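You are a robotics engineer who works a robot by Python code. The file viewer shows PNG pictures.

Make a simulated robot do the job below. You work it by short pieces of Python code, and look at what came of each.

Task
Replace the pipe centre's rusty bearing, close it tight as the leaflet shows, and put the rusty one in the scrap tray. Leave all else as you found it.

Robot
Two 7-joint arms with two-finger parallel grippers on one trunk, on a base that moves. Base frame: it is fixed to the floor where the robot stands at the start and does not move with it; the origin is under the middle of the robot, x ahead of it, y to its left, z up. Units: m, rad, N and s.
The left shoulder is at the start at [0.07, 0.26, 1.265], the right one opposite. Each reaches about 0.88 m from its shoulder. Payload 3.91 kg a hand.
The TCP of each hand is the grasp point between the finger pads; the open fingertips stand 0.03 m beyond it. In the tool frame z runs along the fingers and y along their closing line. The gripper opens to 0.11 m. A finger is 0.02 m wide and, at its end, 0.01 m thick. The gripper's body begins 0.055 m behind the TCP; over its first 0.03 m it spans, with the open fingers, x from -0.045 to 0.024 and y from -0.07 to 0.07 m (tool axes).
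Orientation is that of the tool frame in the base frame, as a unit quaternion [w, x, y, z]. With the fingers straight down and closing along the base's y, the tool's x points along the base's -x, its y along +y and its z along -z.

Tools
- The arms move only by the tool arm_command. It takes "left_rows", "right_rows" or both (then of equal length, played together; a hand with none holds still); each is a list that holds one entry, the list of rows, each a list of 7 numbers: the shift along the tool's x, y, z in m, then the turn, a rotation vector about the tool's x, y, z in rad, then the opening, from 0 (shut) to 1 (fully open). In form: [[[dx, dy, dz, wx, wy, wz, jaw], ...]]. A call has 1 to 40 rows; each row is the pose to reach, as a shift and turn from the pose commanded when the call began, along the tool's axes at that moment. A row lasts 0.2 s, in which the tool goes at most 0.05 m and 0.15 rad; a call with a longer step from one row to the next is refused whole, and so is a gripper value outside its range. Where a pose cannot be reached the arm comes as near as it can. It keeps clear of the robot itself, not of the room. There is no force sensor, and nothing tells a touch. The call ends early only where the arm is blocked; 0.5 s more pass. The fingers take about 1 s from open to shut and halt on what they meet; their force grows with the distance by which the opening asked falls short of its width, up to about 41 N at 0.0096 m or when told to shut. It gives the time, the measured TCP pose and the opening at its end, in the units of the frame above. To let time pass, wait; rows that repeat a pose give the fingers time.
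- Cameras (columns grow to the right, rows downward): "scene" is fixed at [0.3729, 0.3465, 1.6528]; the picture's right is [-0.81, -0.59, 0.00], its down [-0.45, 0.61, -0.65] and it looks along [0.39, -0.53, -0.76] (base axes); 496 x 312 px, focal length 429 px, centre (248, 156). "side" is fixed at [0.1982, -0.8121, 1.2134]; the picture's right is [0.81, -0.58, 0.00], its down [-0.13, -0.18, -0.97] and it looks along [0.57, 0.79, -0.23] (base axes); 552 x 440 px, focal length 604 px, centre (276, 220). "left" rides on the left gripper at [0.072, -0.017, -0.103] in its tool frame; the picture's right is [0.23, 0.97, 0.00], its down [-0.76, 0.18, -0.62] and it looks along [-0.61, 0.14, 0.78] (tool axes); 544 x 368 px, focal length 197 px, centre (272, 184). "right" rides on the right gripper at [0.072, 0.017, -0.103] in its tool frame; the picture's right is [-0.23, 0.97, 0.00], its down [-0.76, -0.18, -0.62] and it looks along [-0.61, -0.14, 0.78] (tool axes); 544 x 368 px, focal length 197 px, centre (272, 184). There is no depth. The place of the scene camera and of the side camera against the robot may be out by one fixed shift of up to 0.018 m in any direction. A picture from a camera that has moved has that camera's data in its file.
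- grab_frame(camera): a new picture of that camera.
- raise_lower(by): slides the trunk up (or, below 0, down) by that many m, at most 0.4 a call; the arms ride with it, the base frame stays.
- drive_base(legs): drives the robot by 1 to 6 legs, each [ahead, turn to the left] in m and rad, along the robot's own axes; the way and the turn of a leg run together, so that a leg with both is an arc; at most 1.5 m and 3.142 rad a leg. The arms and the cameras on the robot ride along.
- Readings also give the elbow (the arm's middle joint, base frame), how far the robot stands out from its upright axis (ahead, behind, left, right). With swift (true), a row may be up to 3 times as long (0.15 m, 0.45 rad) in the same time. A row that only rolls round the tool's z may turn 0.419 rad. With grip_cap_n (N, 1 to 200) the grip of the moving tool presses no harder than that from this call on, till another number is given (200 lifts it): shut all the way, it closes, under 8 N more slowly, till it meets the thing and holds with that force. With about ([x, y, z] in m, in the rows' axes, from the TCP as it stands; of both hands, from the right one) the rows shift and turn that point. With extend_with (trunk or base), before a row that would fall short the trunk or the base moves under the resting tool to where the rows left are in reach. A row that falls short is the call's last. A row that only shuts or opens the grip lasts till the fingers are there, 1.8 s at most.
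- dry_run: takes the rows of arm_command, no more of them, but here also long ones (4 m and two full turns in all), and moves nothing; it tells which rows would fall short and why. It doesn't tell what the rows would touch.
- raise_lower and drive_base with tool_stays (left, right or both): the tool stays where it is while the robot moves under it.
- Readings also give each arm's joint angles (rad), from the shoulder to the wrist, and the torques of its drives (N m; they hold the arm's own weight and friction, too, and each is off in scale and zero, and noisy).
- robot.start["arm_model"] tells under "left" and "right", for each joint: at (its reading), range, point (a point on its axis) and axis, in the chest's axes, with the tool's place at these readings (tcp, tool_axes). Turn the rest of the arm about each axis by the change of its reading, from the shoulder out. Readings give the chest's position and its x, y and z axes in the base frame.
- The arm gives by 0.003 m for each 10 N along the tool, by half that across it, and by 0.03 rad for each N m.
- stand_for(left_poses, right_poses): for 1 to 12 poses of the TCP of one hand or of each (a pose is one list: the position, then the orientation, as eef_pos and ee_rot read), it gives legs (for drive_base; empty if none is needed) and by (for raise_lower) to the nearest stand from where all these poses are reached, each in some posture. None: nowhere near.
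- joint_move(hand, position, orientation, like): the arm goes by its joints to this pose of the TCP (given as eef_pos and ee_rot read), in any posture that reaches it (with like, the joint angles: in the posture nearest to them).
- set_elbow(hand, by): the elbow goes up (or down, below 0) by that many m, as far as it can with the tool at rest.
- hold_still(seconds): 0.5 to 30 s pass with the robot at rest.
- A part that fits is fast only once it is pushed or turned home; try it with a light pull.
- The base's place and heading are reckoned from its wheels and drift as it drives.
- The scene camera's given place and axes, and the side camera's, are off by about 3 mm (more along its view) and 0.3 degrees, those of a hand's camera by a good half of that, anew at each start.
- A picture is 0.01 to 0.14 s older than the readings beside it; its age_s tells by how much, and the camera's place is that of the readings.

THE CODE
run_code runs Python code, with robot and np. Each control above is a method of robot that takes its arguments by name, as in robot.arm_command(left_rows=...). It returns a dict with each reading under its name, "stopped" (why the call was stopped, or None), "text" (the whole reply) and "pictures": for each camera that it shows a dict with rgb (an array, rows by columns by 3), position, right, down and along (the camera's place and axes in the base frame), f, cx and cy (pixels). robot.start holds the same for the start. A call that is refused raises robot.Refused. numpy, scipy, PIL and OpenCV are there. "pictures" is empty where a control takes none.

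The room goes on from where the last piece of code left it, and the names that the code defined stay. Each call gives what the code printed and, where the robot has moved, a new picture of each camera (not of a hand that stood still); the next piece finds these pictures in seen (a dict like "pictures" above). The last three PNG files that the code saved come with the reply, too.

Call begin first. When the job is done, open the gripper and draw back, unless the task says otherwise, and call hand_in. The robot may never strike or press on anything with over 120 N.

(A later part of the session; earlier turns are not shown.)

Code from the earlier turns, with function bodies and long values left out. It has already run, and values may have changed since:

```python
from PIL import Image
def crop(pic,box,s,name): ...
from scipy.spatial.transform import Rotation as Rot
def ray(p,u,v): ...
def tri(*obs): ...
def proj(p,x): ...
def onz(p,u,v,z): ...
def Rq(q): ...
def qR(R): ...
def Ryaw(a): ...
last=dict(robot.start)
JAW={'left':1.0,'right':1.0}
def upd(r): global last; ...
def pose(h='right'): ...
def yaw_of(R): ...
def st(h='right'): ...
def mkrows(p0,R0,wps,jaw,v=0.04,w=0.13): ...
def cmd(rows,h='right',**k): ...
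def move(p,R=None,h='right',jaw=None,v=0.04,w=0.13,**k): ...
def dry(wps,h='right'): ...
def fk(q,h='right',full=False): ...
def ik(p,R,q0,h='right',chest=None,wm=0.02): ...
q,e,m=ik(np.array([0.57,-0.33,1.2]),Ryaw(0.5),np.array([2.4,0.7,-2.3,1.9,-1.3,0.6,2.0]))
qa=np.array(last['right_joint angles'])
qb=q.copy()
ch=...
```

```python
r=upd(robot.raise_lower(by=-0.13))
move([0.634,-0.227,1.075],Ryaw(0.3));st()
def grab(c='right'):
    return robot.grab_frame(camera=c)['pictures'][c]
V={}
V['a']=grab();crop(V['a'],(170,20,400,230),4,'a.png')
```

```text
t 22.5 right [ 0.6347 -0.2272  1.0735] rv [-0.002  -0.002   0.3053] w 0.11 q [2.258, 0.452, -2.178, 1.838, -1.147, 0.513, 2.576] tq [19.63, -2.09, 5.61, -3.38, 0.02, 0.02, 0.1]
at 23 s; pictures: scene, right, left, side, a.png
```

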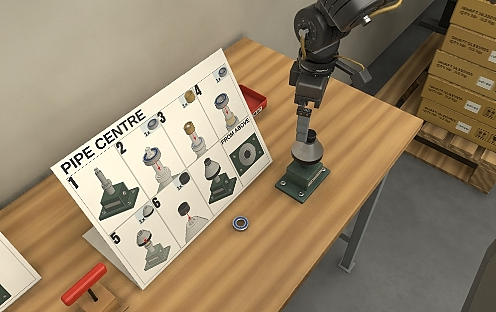

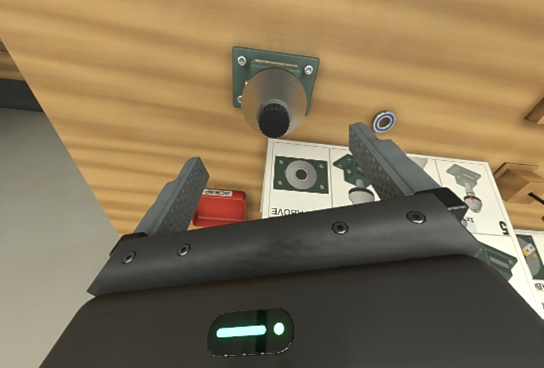

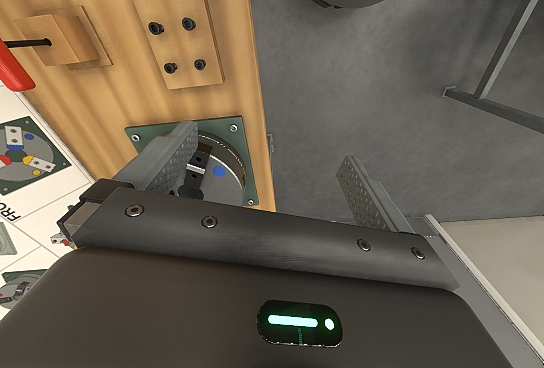

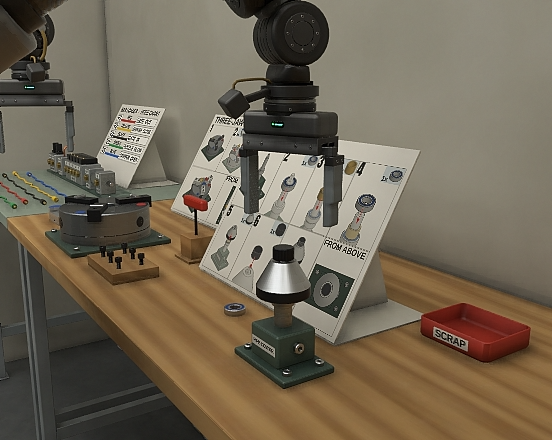

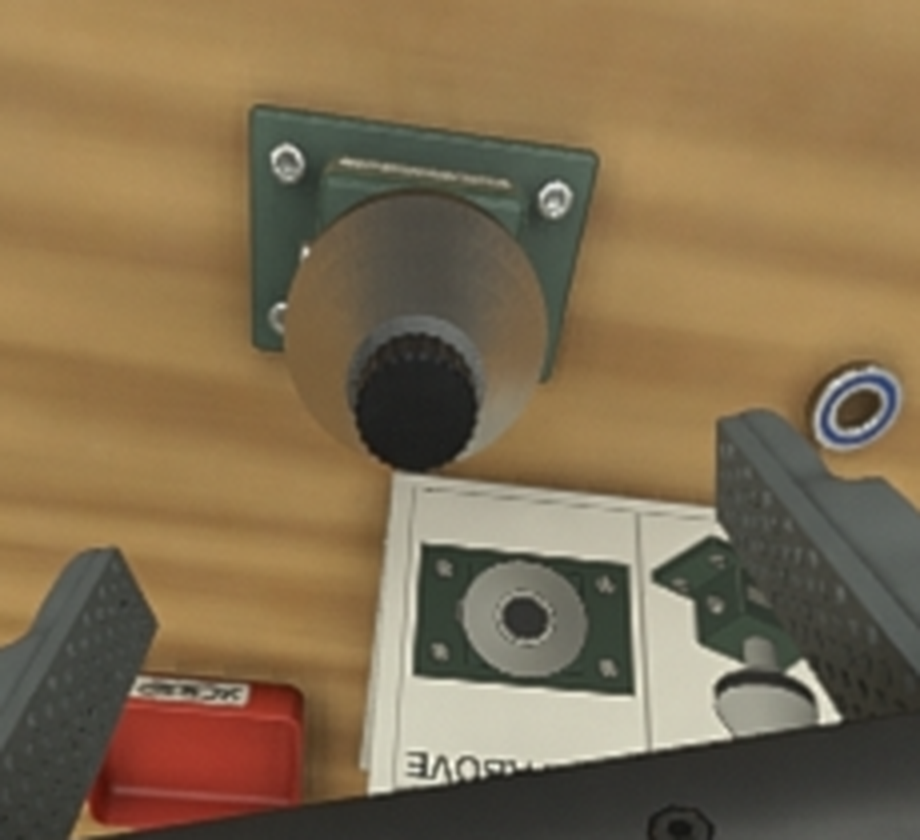

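```python
VV=[];PP=[]
for i,a in enumerate((0.3,1.87,3.44,5.0)):
    move([0.634,-0.227,1.06],Ryaw(a),w=0.14);st()
    VV.append(grab());PP.append(pose())
def montage(pics,box,s,name,cols=2):
    ims=[Image.fromarray(p['rgb']).crop(box) for p in pics]
    ims=[i.resize((int(i.width*s),int(i.height*s)),Image.BICUBIC) for i in ims]
    w,h=ims[0].size;M=Image.new('RGB',(w*cols,h*((len(ims)+cols-1)//cols)))
    for k,i in enumerate(ims): M.paste(i,((k%cols)*w,(k//cols)*h))
    M.save(name)
montage(VV,(212,40,337,165),5,'a.png')
```

```text
t 23.3 right [ 0.6338 -0.2275  1.0605] rv [0.006  0.002  0.2951] w 0.11 q [2.229, 0.463, -2.176, 1.85, -1.136, 0.485, 2.594] tq [19.46, -1.75, 5.73, -2.54, 0.04, 0.09, 0.14]
t 26.0 right [ 0.6338 -0.2275  1.0601] rv [0.0023 0.0023 1.8718] w 0.11 q [2.246, 0.447, -2.21, 1.85, -1.108, 0.496, 1.023] tq [20.05, -1.86, 4.7, -3.6, -0.05, 0.1, 0.13]
t 28.9 right [ 0.6326 -0.2256  1.0594] rv [-0.0029 -0.0058 -2.8445] w 0.11 q [2.232, 0.452, -2.182, 1.85, -1.134, 0.487, -0.545] tq [19.68, -1.74, 5.22, -2.8, -0.07, 0.04, 0.15]
t 31.9 right [ 0.6352 -0.2281  1.0611] rv [ 0.0043  0.     -1.2814] w 0.11 q [2.244, 0.452, -2.206, 1.85, -1.11, 0.49, -2.11] tq [19.89, -2.44, 5.43, -3.41, -0.1, 0.1, 0.15]
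at 32 s; pictures: scene, right, side, a.png
```

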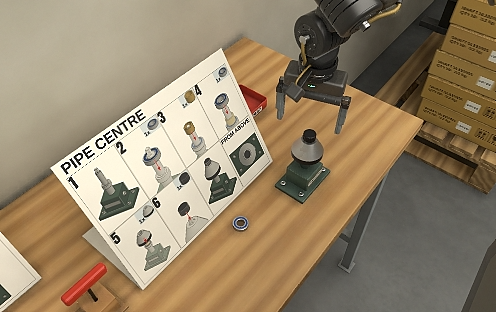

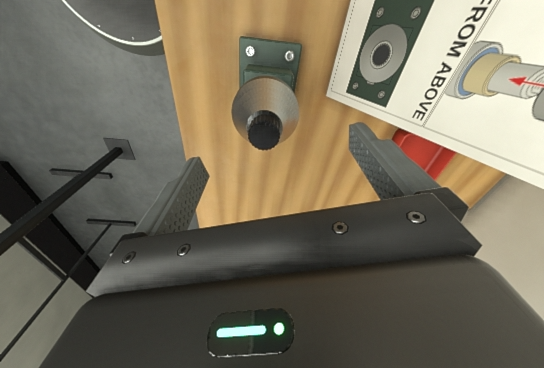

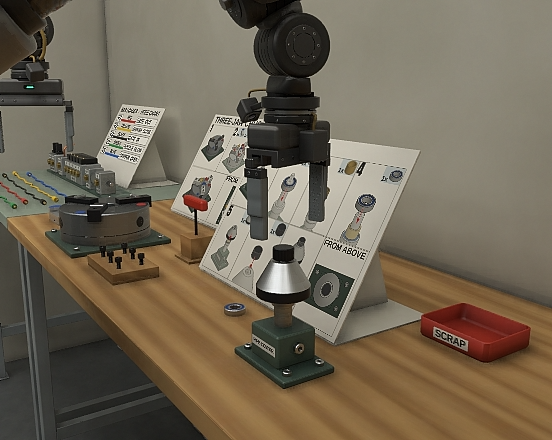

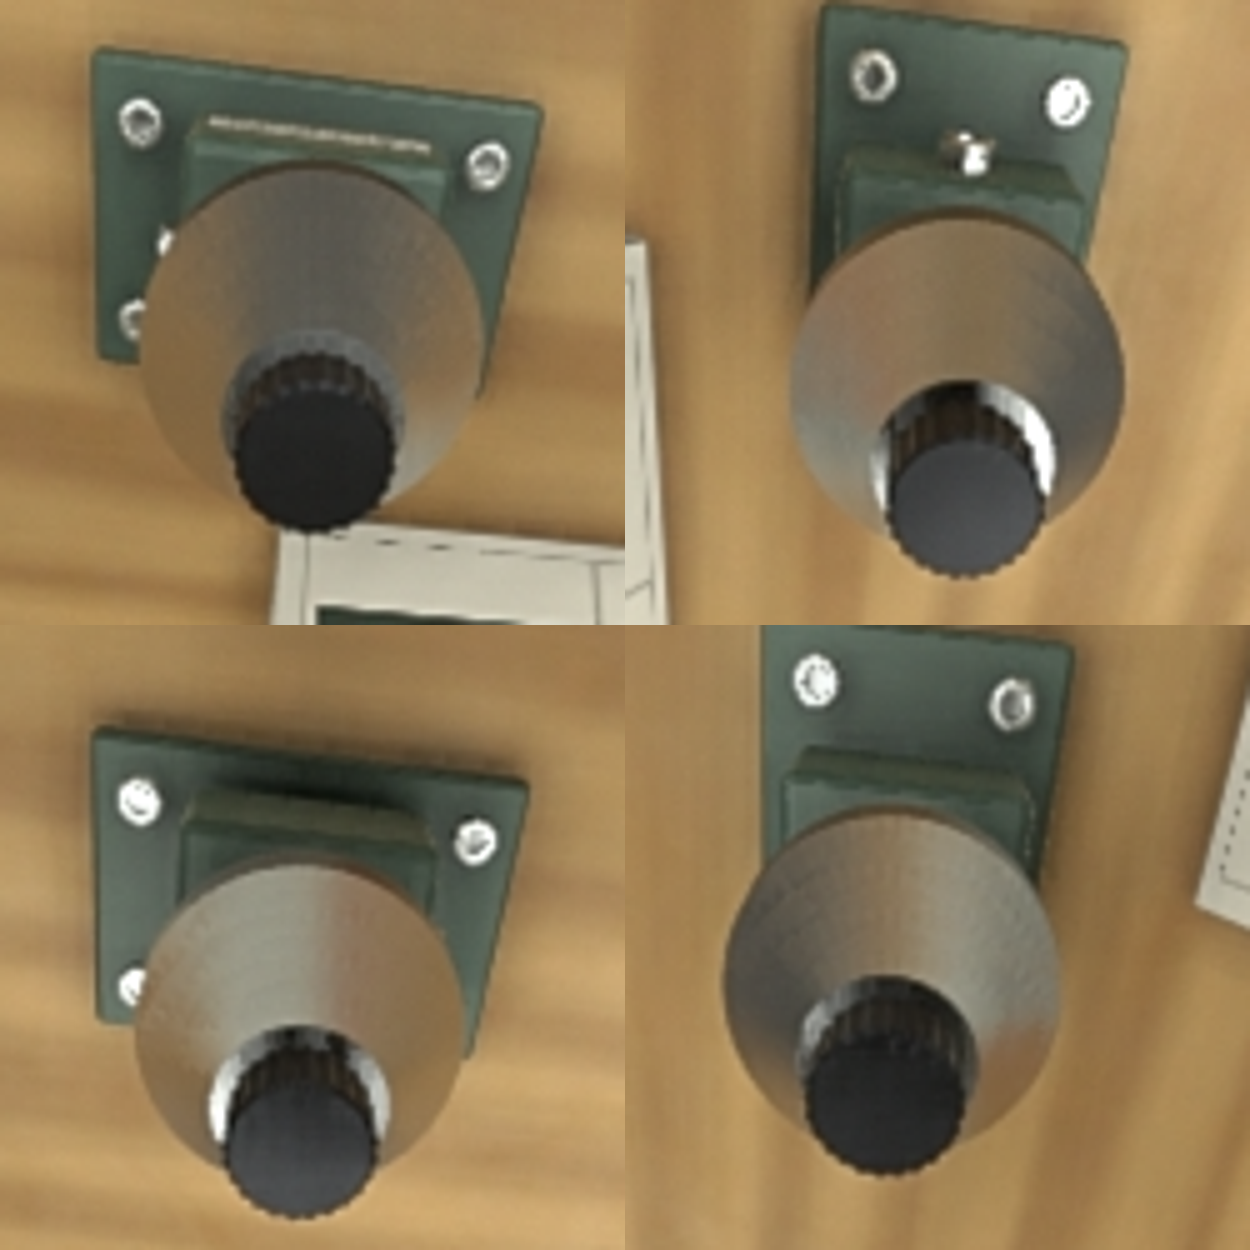

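```python
def m2(i,x,y): return (VV[i],212+x/5,40+y/5)
F={'cap':[m2(0,314,462),m2(1,341,510),m2(2,301,525),m2(3,260,482)],
'A':[m2(0,140,121),m2(1,442,102)],'B':[m2(0,487,165),m2(3,191,55),m2(2,138,362)],
'C':[m2(1,249,74),m2(2,475,216),m2(0,139,320)],'D':[m2(2,139,176),m2(3,387,78)]}
X={}
for k,o in F.items():
    X[k],e=tri(*o);print(k,X[k],e)
print((X['A']+X['B']+X['C']+X['D'])/4)
for v,(p,R) in zip(VV,PP): print(R.inv().apply(v['position']-p),R.inv().apply(v['along']))
sd=grab('side');crop(sd,(225,200,345,400),6,'a.png')
```

```text
cap [ 0.6266 -0.2264  1.0091] [0.0005, 0.0011, 0.0008, 0.0013]
A [ 0.5991 -0.2714  0.8661] [0.0008, 0.0008]
B [ 0.6037 -0.1791  0.8664] [0.0001, 0.0014, 0.0014]
C [ 0.6489 -0.2738  0.8662] [0.0011, 0.0001, 0.0011]
D [ 0.6532 -0.181   0.8657] [0.0014, 0.0014]
[ 0.6262 -0.2263  0.8661]
[ 0.073   0.0161 -0.1015] [-0.6092 -0.142   0.7802]
[ 0.0732  0.018  -0.1025] [-0.6074 -0.1416  0.7818]
[ 0.0712  0.0174 -0.1041] [-0.6066 -0.1425  0.7821]
[ 0.0726  0.0162 -0.1022] [-0.6064 -0.1416  0.7824]
at 32 s; pictures: a.png
```

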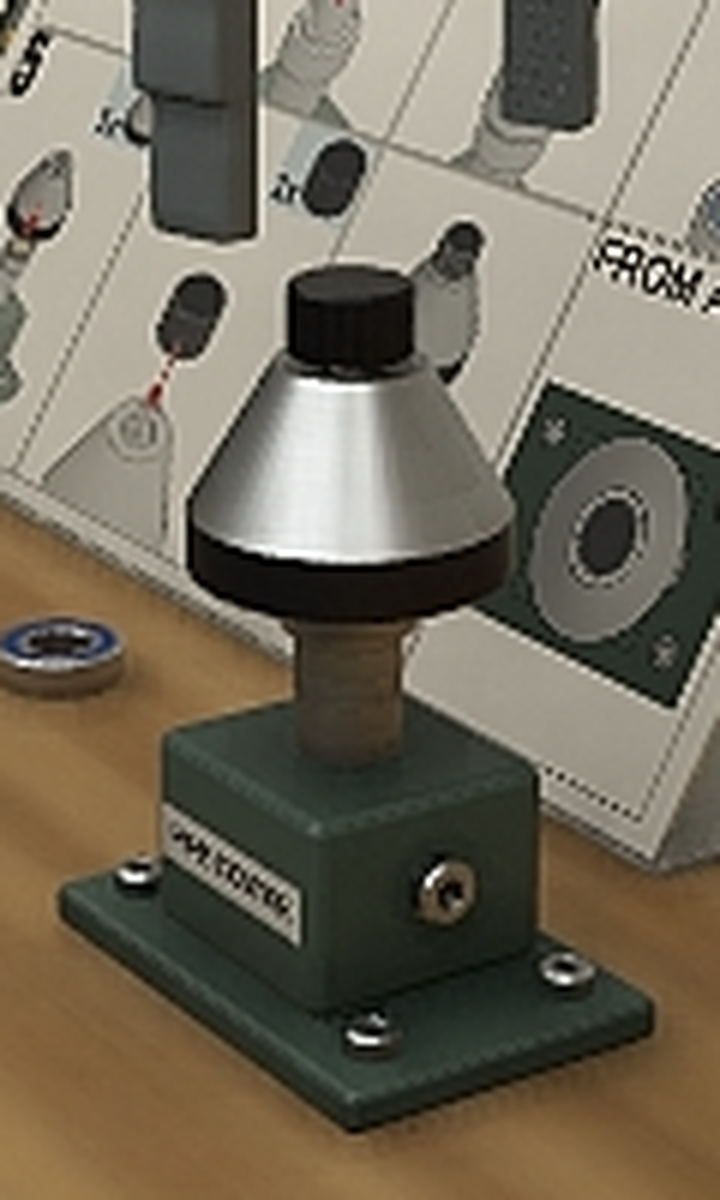

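```python
AX=np.array([0.6264,-0.2263])
CP=[np.array([0.634,-0.227,1.06]),Ryaw(5.0)]
RES=[]
def go(p=None,R=None,jaw=None,v=0.04,w=0.13,via=(),quiet=False,**k):
    p=CP[0] if p is None else np.array(p,float); R=CP[1] if R is None else R
    rows=mkrows(CP[0],CP[1],list(via)+[(p,R)],JAW['right'] if jaw is None else jaw,v,w)
    r=cmd(rows,**k)
    CP[0],CP[1]=p.copy(),R
    pm,Rm=pose();res=np.r_[pm-p,(Rm*R.inv()).as_rotvec()];RES.append(res)
    extra=[l for l in r['text'].split('\n') if ':' not in l or 'reach' in l or 'block' in l or 'short' in l]
    if not quiet: print('t',r['t'],'cmd',p,'res mm',np.round(res[:3]*1000,1),'mrad',np.round(res[3:]*1000),'w',r['right_gripper_width'],'J7',r['right_joint angles'][6],'tq',r['right_joint torques'],extra)
    return r
def rebase(n):
    m=np.mean(RES[-n:],0);CP[0]=CP[0]+m[:3];CP[1]=Rot.from_rotvec(m[3:])*CP[1];print('rebase',m);RES.clear()
def A(z,dx=0,dy=0): return np.array([AX[0]+dx,AX[1]+dy,z])
for a in (4.0,3.0,2.0,0.95): go(A(1.055),Ryaw(a),jaw=0.4)
rebase(4)
go(A(1.032),Ryaw(0.95),v=0.01)
sd=grab('side');crop(sd,(235,190,335,310),8,'a.png');crop(grab(),(200,80,350,230),6,'b.png')
```

```text
t 34.1 cmd [ 0.6264 -0.2263  1.055 ] res mm [0.6 0.1 1.1] mrad [-2. -1. -3.] w 0.0445 J7 -1.1 tq [20.16, -1.81, 5.88, -3.12, -0.11, 0.1, 0.08] []
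t 36.3 cmd [ 0.6264 -0.2263  1.055 ] res mm [ 1.5 -2.3  0. ] mrad [ 2. -6. -5.] w 0.0445 J7 -0.103 tq [18.89, -1.82, 5.89, -2.26, -0.11, 0.03, 0.02] []
t 38.3 cmd [ 0.6264 -0.2263  1.055 ] res mm [ 0.8 -0.2  1.4] mrad [ 2. -4. -4.] w 0.0445 J7 0.894 tq [19.5, -2.43, 6.07, -2.71, -0.07, 0.08, 0.02] []
t 40.4 cmd [ 0.6264 -0.2263  1.055 ] res mm [ 1.  -0.4 -0.7] mrad [-1. -3. -7.] w 0.0445 J7 1.943 tq [18.94, -1.69, 6.2, -2.38, -0.12, -0.07, 0.12] []
rebase [ 0.001  -0.0007  0.0005  0.0003 -0.0034 -0.0048]
t 41.5 cmd [ 0.6264 -0.2263  1.032 ] res mm [-0.6  0.4  0.1] mrad [ 5. -2. -0.] w 0.0445 J7 1.955 tq [20.46, -1.95, 6.08, -2.38, -0.1, 0.04, 0.08] []
at 42 s; pictures: scene, right, side, a.png, b.png
```

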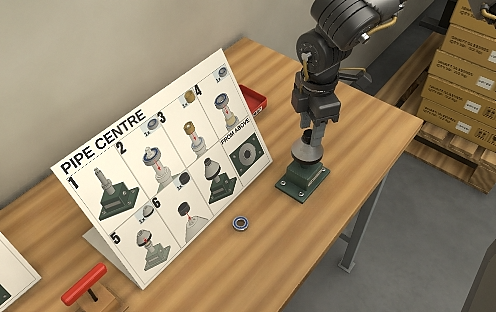

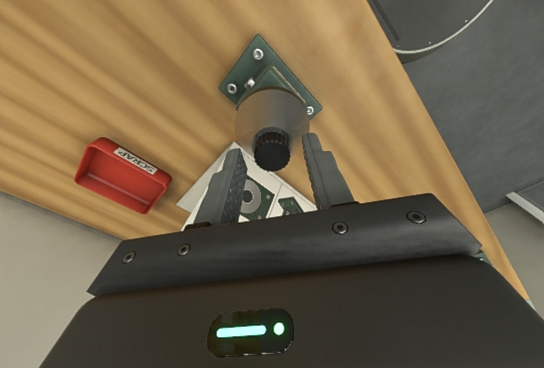

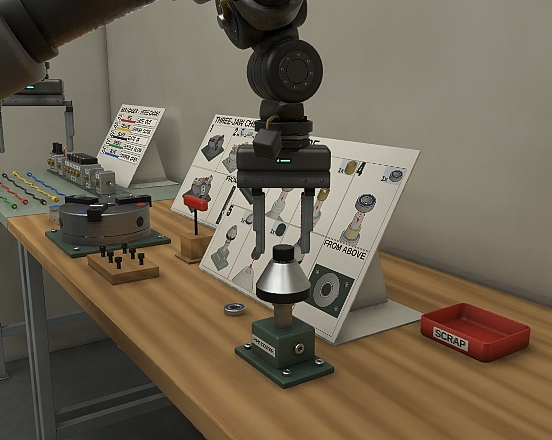

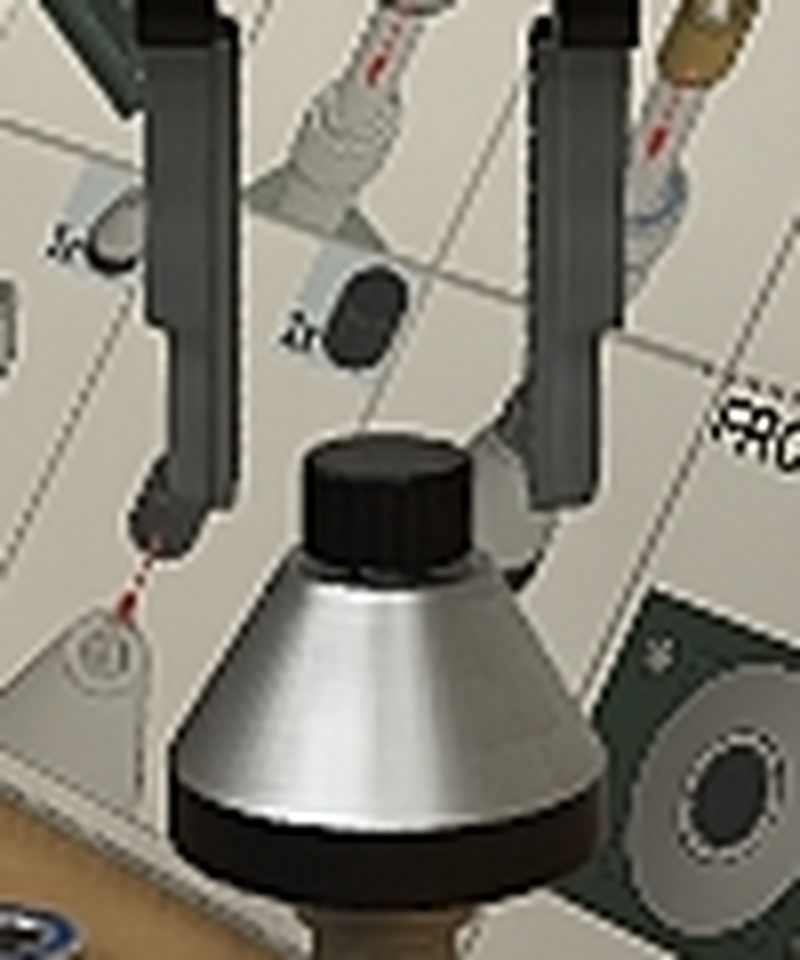

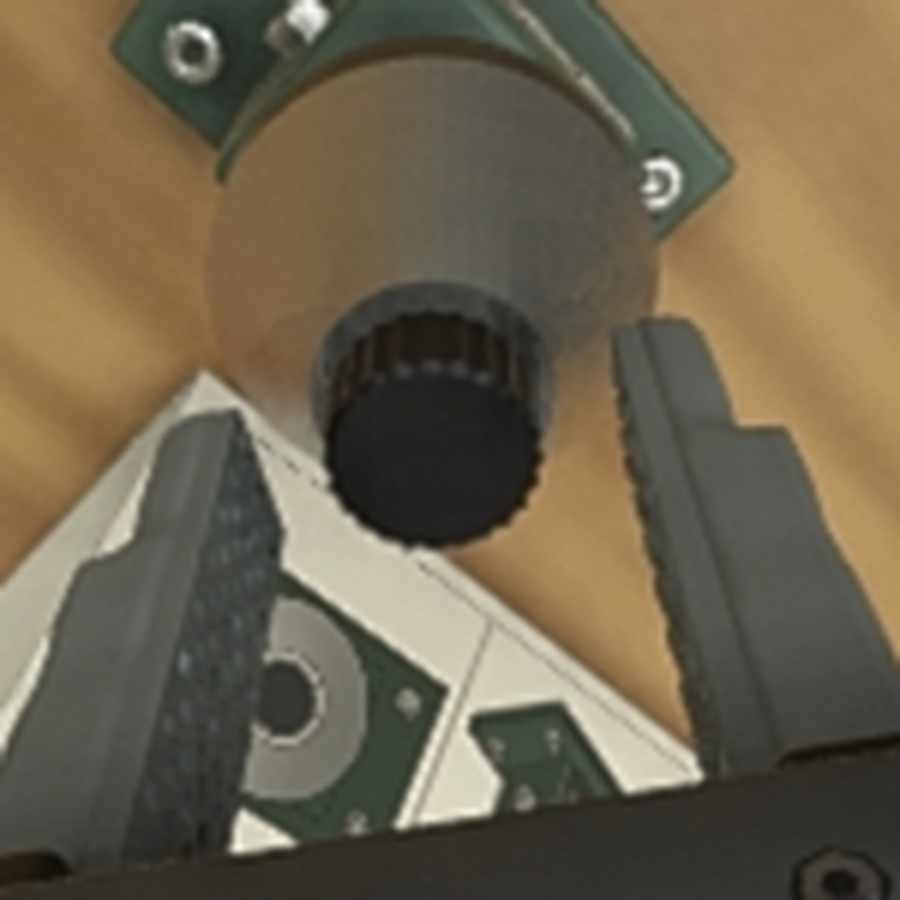

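```python
SD0=sd
def jaw(j,n=1,**k):
    r=cmd([[0,0,0,0,0,0,float(j)]]*n,**k)
    pm,Rm=pose();res=np.r_[pm-CP[0],(Rm*CP[1].inv()).as_rotvec()]
    print('jaw',j,'w',r['right_gripper_width'],'res mm',np.round(res[:3]*1000,1),'mrad',np.round(res[3:]*1000),'tq',r['right_joint torques']);return r
go(A(1.032),Ryaw(0.1))
go(A(1.026),v=0.005)
jaw(0,2)
go(R=Ryaw(0.3),w=0.05)
go(R=Ryaw(0.95),w=0.08)
sd=grab('side');montage([SD0,sd],(245,220,325,320),8,'a.png');crop(grab(),(200,80,350,230),6,'b.png')
```

```text
t 43.4 cmd [ 0.6264 -0.2263  1.032 ] res mm [ 1.8 -0.3 -0.3] mrad [-2. -2.  2.] w 0.0445 J7 2.8 tq [19.84, -1.56, 6.11, -2.57, -0.16, 0.13, 0.06] []
t 44.0 cmd [ 0.6264 -0.2263  1.026 ] res mm [-0.1 -0.1  0.7] mrad [-2. -2.  4.] w 0.0445 J7 2.803 tq [19.97, -1.23, 5.7, -2.21, -0.01, -0.03, 0.24] []
jaw 0 w 0.0257 res mm [-0.5  0.4  0.7] mrad [-2. -2.  4.] tq [19.83, -1.44, 5.38, -2.46, -0.45, 0.01, 0.07]
t 46.3 cmd [ 0.6264 -0.2263  1.026 ] res mm [0.1 0.3 0.7] mrad [ 4. -1. -7.] w 0.0253 J7 2.616 tq [20.26, -1.79, 4.76, -1.71, -0.36, 0.12, -0.15] []
t 48.6 cmd [ 0.6264 -0.2263  1.026 ] res mm [0.2 0.2 0.9] mrad [ 7. -1.  3.] w 0.0253 J7 1.963 tq [19.66, -1.98, 4.89, -2.16, -0.46, 0.41, 0.1] []
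at 49 s; pictures: scene, right, side, a.png, b.png
```

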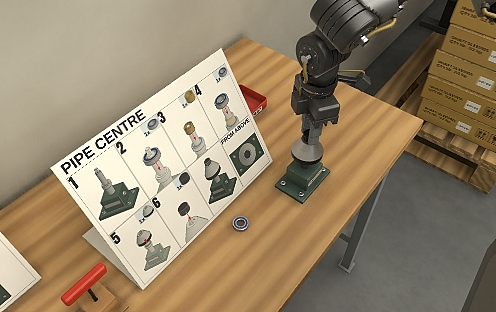

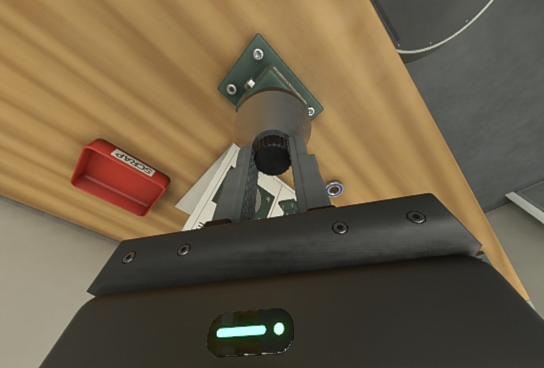

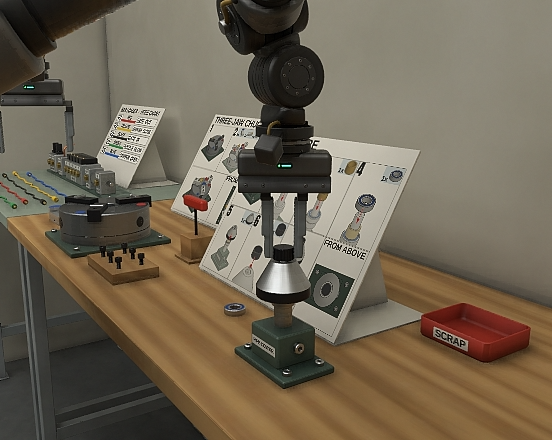

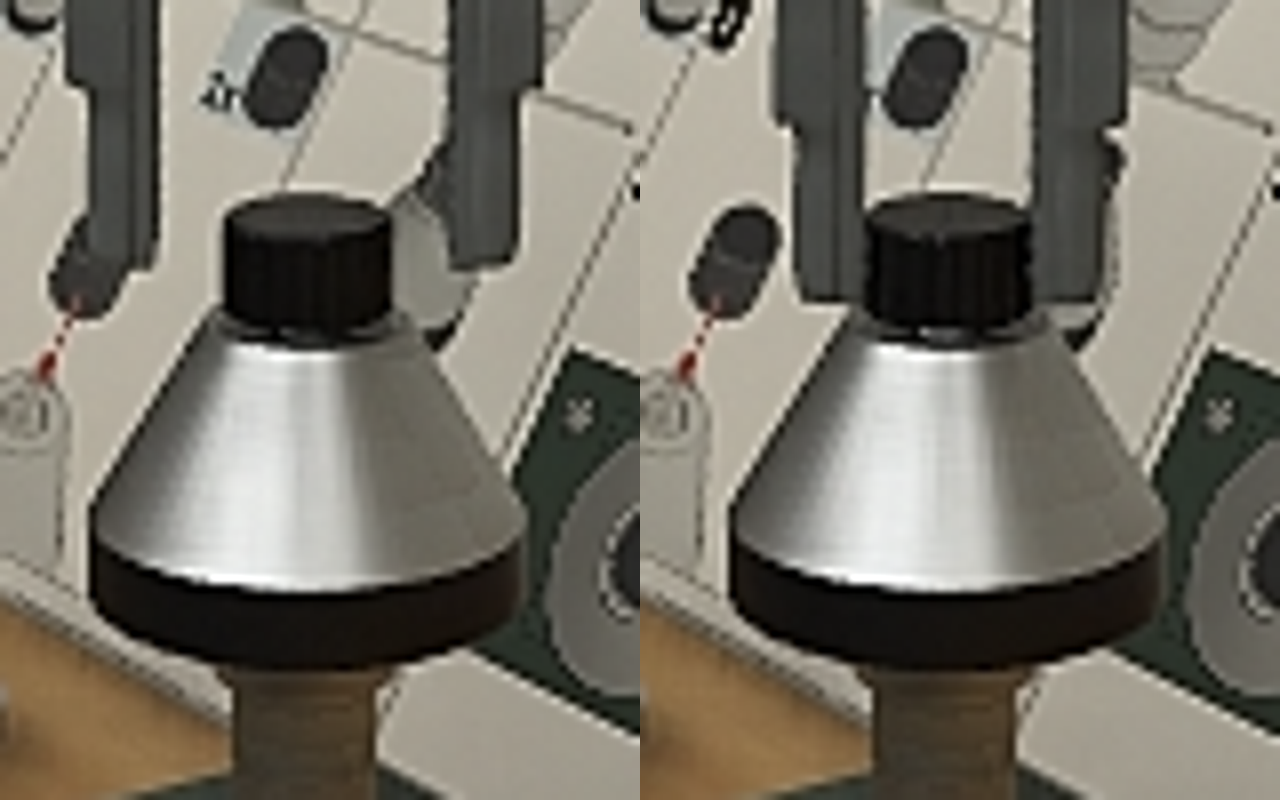

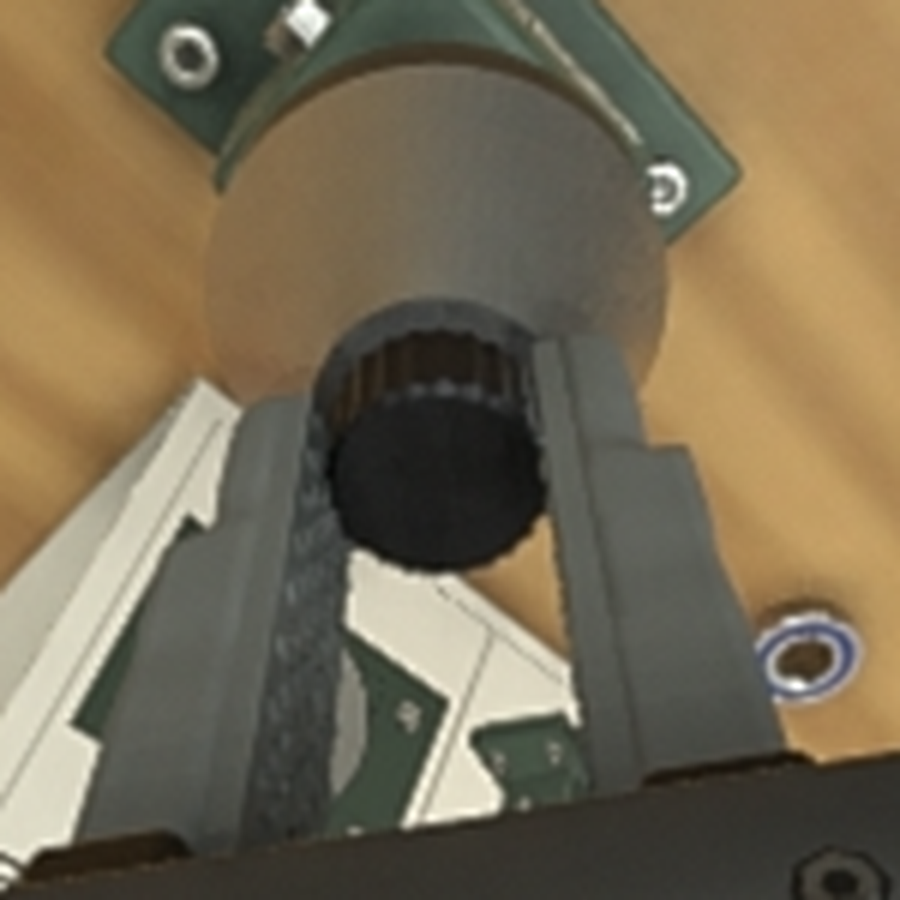

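```python
def turn(a0,a1,z0,z1,w=0.14,seg=1.0,**k):
    n=int(np.ceil(abs(a1-a0)/seg))
    via=[(A(z0+(z1-z0)*i/n),Ryaw(a0+(a1-a0)*i/n)) for i in range(1,n)]
    return go(A(z1),Ryaw(a1),via=via,w=w,**k)
turn(0.95,2.52,1.026,1.0265)
turn(2.52,4.09,1.0265,1.027)
sd=grab('side');montage([SD0,sd],(245,220,325,320),8,'a.png');crop(grab(),(200,80,350,230),6,'b.png')
```

```text
t 51.4 cmd [ 0.6264 -0.2263  1.0265] res mm [1.4 0.4 1. ] mrad [3. 1. 4.] w 0.0253 J7 0.407 tq [19.43, -1.83, 4.8, -1.54, -0.49, 0.35, 0.06] []
t 54.3 cmd [ 0.6264 -0.2263  1.027 ] res mm [1.3 0.8 0.9] mrad [ 1. -2.  5.] w 0.0253 J7 -1.157 tq [19.08, -2.25, 4.5, -1.86, -0.29, 0.42, 0.0] []
at 54 s; pictures: scene, right, side, a.png, b.png
```

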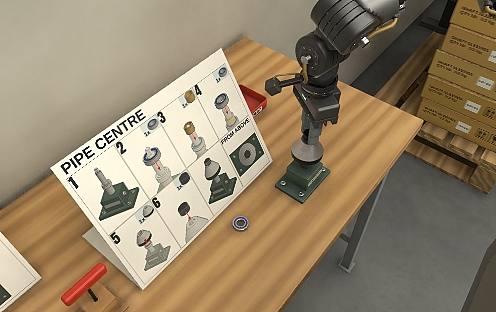

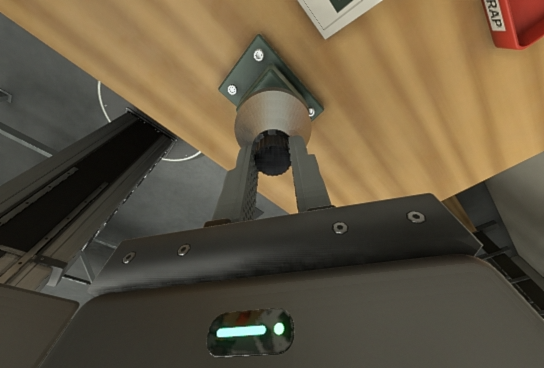

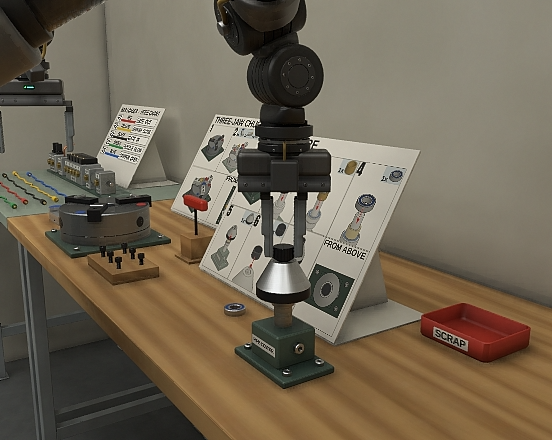

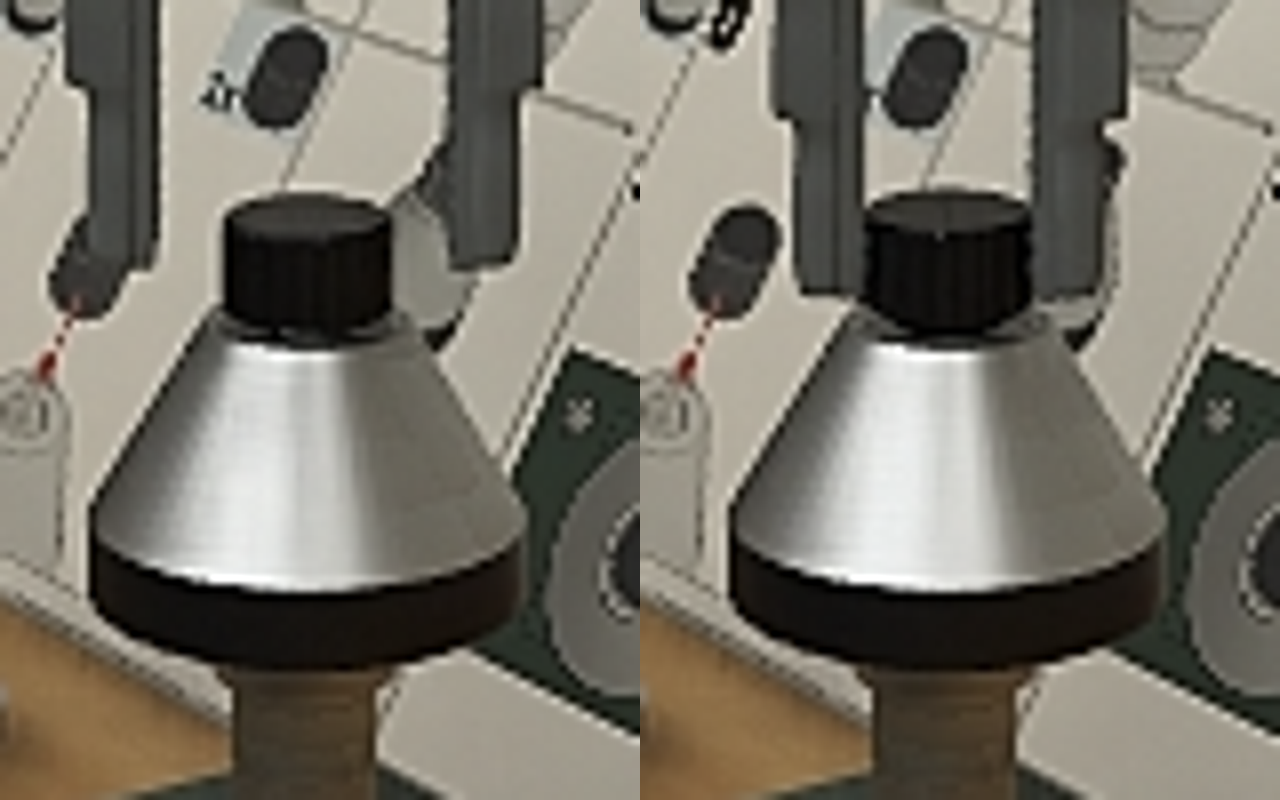

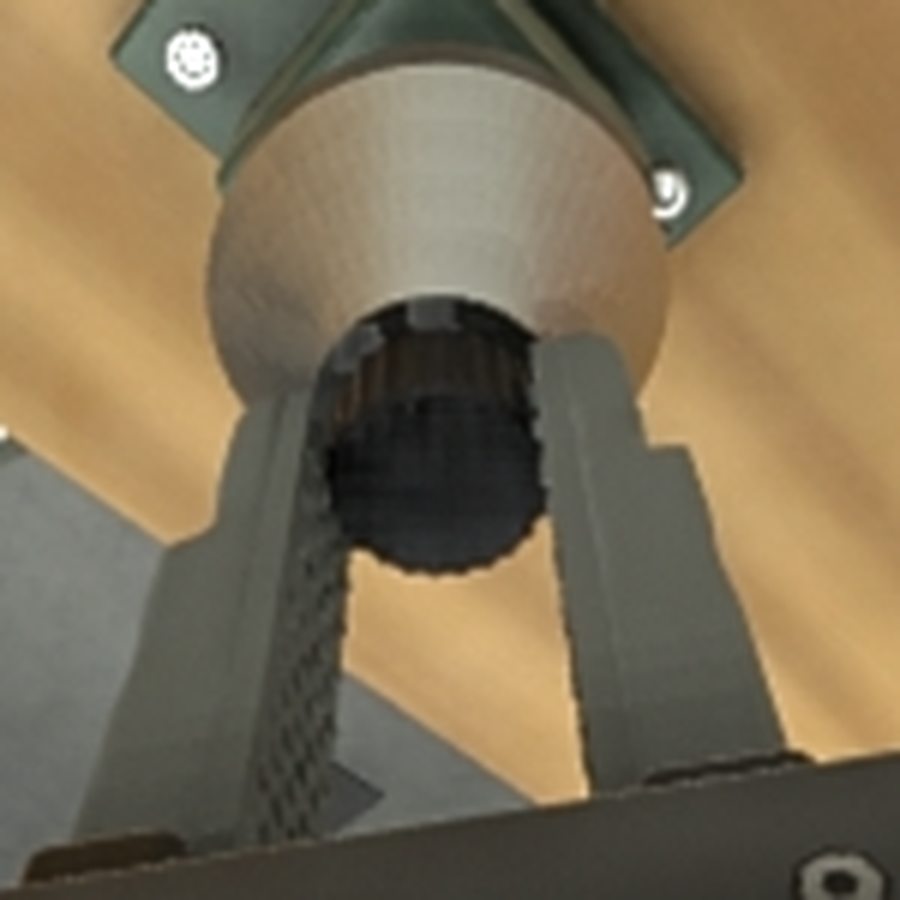

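```python
turn(4.09,5.75,1.027,1.0275)
TOT=5.65
s1=grab('side')
go(A(1.0305),v=0.003)
s2=grab('side');montage([s1,s2],(245,220,325,320),8,'a.png')
```

```text
t 57.0 cmd [ 0.6264 -0.2263  1.0275] res mm [ 1.4 -0.9  0.4] mrad [-0. -0.  9.] w 0.0253 J7 -2.815 tq [19.91, -1.89, 4.75, -1.97, -0.46, 0.45, 0.08] []
t 57.4 cmd [ 0.6264 -0.2263  1.0305] res mm [ 1.4 -0.9 -2.6] mrad [1. 2. 9.] w 0.0253 J7 -2.815 tq [22.23, -1.11, 6.39, -2.58, -0.67, 0.46, 0.1] []
at 57 s; pictures: scene, right, side, a.png
```

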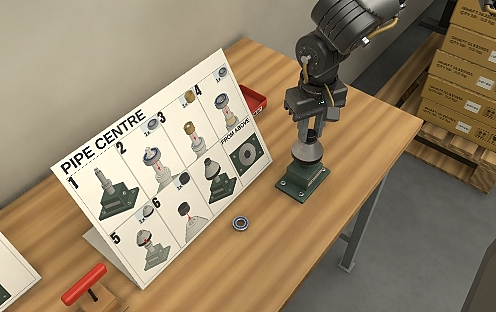

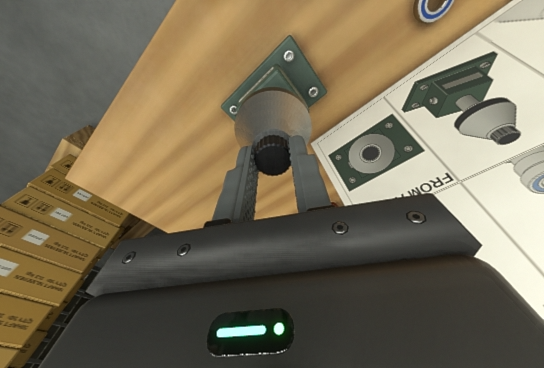

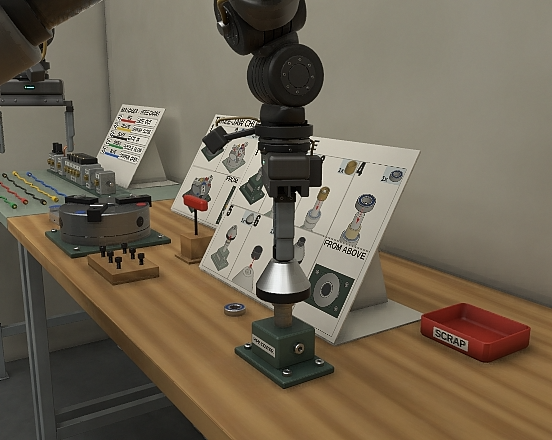

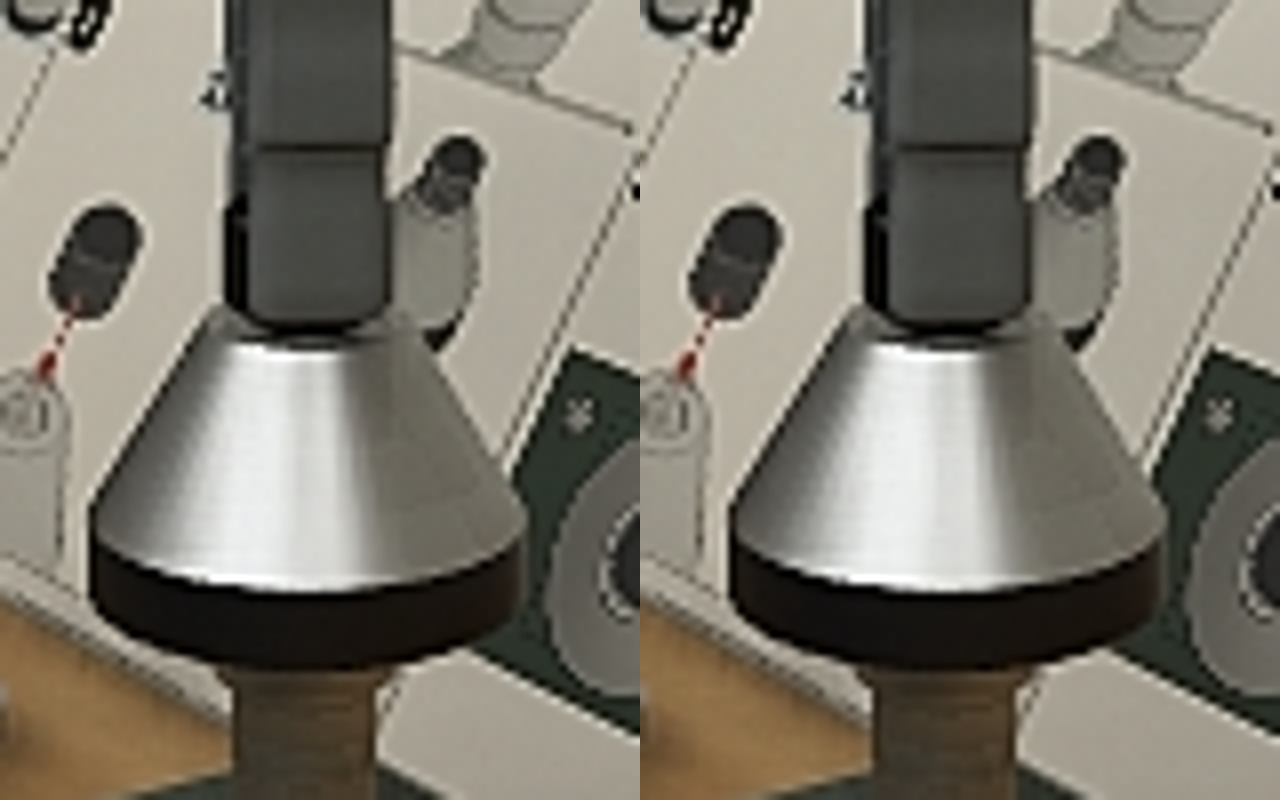

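```python
go(A(1.0275),v=0.003)
jaw(0.36,2)
turn(5.75,0.1,1.0275,1.027,w=0.4,seg=1.2)
jaw(0,2)
z=1.0285
go(A(z))
a=0.1
for a1 in (0.95,2.0,3.05,4.09,4.9,5.75):
    z1=z+(a1-a)*0.0016/6.283
    turn(a,a1,z,z1);TOT+=a1-a;a,z=a1,z1
    if a1==4.09: s1=grab('side')
go(A(z+0.002));print(z,TOT)
s2=grab('side');montage([s1,s2],(245,220,325,320),8,'a.png')
```

```text
t 57.9 cmd [ 0.6264 -0.2263  1.0275] res mm [ 1.3 -0.9  0.4] mrad [-0. -0.  9.] w 0.0253 J7 -2.817 tq [18.25, -1.75, 4.44, -1.67, -0.51, 0.38, 0.05] []
jaw 0.36 w 0.0395 res mm [-0.3  0.3  1. ] mrad [-0. -0. -1.] tq [19.41, -2.24, 5.32, -2.73, -0.04, 0.03, 0.14]
t 62.5 cmd [ 0.6264 -0.2263  1.027 ] res mm [ 0.2 -0.2  1.5] mrad [ 4. -2. -2.] w 0.0395 J7 2.796 tq [20.19, -2.08, 5.81, -2.01, -0.07, 0.0, 0.09] []
jaw 0 w 0.0258 res mm [1.3 0.4 0.9] mrad [8. 0. 0.] tq [20.29, -1.13, 5.21, -2.24, -0.56, -0.15, 0.09]
t 63.9 cmd [ 0.6264 -0.2263  1.0285] res mm [ 1.3  0.3 -0.6] mrad [6. 2. 2.] w 0.0258 J7 2.794 tq [22.33, -0.48, 6.3, -2.88, -0.83, -0.07, 0.21] []
t 65.8 cmd [ 0.6264 -0.2263  1.0287] res mm [ 1.2  0.4 -0.6] mrad [ 4.  0. -0.] w 0.0258 J7 1.958 tq [20.24, -1.51, 5.58, -2.84, -0.63, 0.07, 0.11] []
t 67.7 cmd [ 0.6264 -0.2263  1.029 ] res mm [ 1.2  0.5 -0.6] mrad [5. 4. 6.] w 0.0258 J7 0.922 tq [22.66, -1.68, 5.27, -3.19, -0.72, 0.18, 0.04] []
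t 69.7 cmd [ 0.6264 -0.2263  1.0293] res mm [-0.3 -0.2 -2. ] mrad [4. 2. 2.] w 0.0258 J7 -0.117 tq [21.94, -1.54, 5.48, -2.98, -0.49, 0.14, 0.06] []
t 71.7 cmd [ 0.6264 -0.2263  1.0295] res mm [-0.3 -0.2 -2. ] mrad [1. 3. 8.] w 0.0258 J7 -1.166 tq [22.88, -1.0, 5.76, -3.27, -0.5, 0.12, 0.07] []
t 73.3 cmd [ 0.6264 -0.2263  1.0297] res mm [-0.3 -0.1 -2. ] mrad [-2.  1.  4.] w 0.0258 J7 -1.97 tq [22.34, -1.56, 6.07, -2.87, -0.45, 0.11, 0.09] []
t 75.1 cmd [ 0.6264 -0.2263  1.0299] res mm [ 1.2  1.4 -1.9] mrad [-1.  2.  7.] w 0.0258 J7 -2.806 tq [22.27, -1.59, 5.36, -2.66, -0.47, 0.16, 0.1] []
t 75.5 cmd [ 0.6264 -0.2263  1.0319] res mm [ 1.2  1.4 -3.9] mrad [1. 2. 7.] w 0.0258 J7 -2.806 tq [24.24, -0.92, 6.19, -3.59, -0.7, 0.17, 0.17] []
1.029938803119529 11.3
at 76 s; pictures: scene, side, a.png
```

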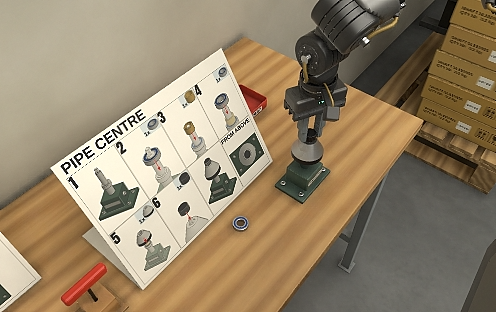

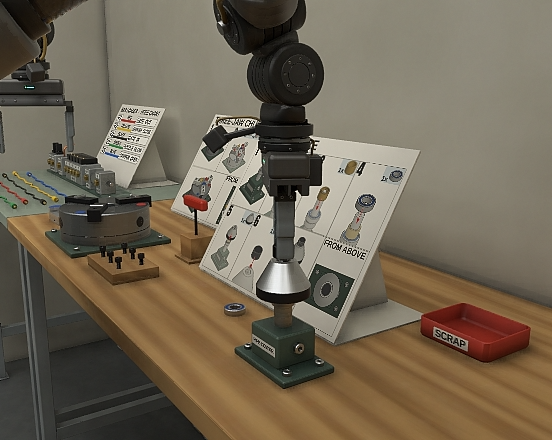

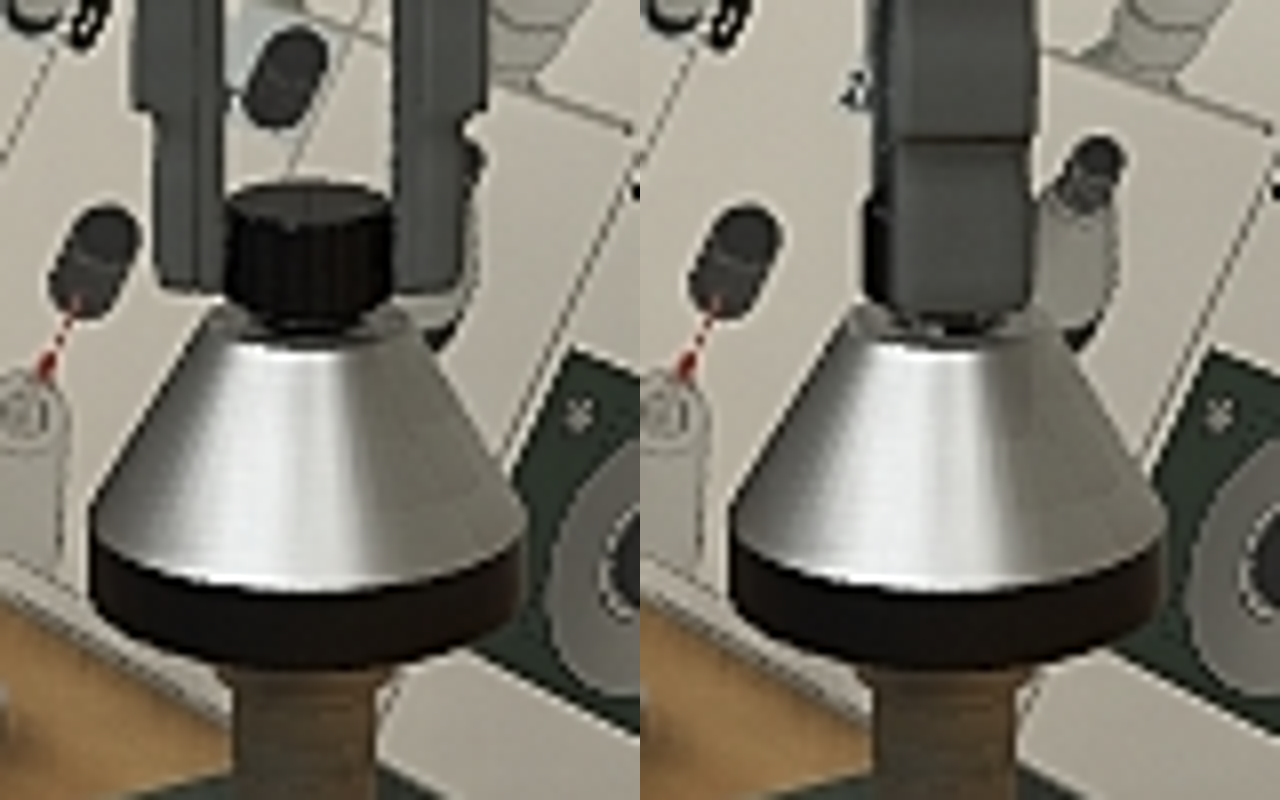

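```python
def unscrew(zg,pitch=0.0014):
    global TOT
    go(A(zg),v=0.003,quiet=True)
    jaw(0.36,2)
    turn(5.75,0.1,zg,zg,w=0.4,seg=1.2)
    jaw(0,2)
    z=zg+0.0015
    go(A(z),quiet=True)
    a=0.1
    for a1 in (0.95,2.0,3.05,4.09,4.9,5.75):
        z1=z+(a1-a)*pitch/6.283
        turn(a,a1,z,z1);TOT+=a1-a;a,z=a1,z1
        if a1==4.09: s1=grab('side')
    go(A(z+0.0015));print(z,TOT)
    s2=grab('side');montage([s1,s2],(245,220,325,320),8,'a.png')
unscrew(1.028)
```

```text
jaw 0.36 w 0.0397 res mm [-0.4 -0.2  1.7] mrad [-1.  2.  5.] tq [19.79, -1.91, 5.32, -3.02, -0.04, 0.03, 0.09]
t 80.5 cmd [ 0.6264 -0.2263  1.028 ] res mm [0.3 0.2 0.6] mrad [-2. -4.  2.] w 0.0397 J7 2.805 tq [19.48, -2.07, 5.85, -2.25, -0.05, 0.11, 0.01] []
jaw 0 w 0.0261 res mm [0.5 0.6 0.5] mrad [ 0. -4.  2.] tq [20.24, -0.96, 5.3, -2.3, -0.23, 0.09, 0.1]
t 83.7 cmd [ 0.6264 -0.2263  1.0297] res mm [ 0.8  0.1 -1. ] mrad [ 3. -1.  6.] w 0.0261 J7 1.965 tq [20.61, -1.99, 5.98, -1.31, -0.04, 0.51, 0.13] []
t 85.8 cmd [ 0.6264 -0.2263  1.0299] res mm [ 1.3 -0.9 -0. ] mrad [ 3. -2.  6.] w 0.0261 J7 0.93 tq [20.39, -2.39, 5.49, -1.78, -0.13, 0.5, 0.03] []
t 87.8 cmd [ 0.6264 -0.2263  1.0302] res mm [ 3.1  0.9 -0.7] mrad [-0. -0.  4.] w 0.0261 J7 -0.12 tq [20.31, -2.08, 5.76, -1.86, -0.04, 0.62, 0.09] []
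t 89.8 cmd [ 0.6264 -0.2263  1.0304] res mm [ 1.7  1.5 -0.6] mrad [-1.  2.  8.] w 0.0261 J7 -1.166 tq [21.2, -1.23, 5.21, -2.51, -0.44, 0.24, 0.03] []
t 91.4 cmd [ 0.6264 -0.2263  1.0306] res mm [ 0.5  1.3 -1.1] mrad [-3. -3.  5.] w 0.0261 J7 -1.97 tq [20.63, -2.0, 4.93, -2.25, -0.59, 0.26, 0.14] []
t 93.2 cmd [ 0.6264 -0.2263  1.0308] res mm [ 0.1  0.9 -1.1] mrad [-2. -1.  7.] w 0.0261 J7 -2.806 tq [21.29, -1.35, 4.49, -3.06, -0.56, 0.04, 0.05] []
t 93.5 cmd [ 0.6264 -0.2263  1.0323] res mm [ 0.1  0.9 -2.6] mrad [-2. -1.  9.] w 0.0261 J7 -2.805 tq [21.6, -1.48, 6.0, -2.81, -0.58, 0.22, 0.16] []
1.030758952729588 16.950000000000003
at 94 s; pictures: scene, side, a.png
```

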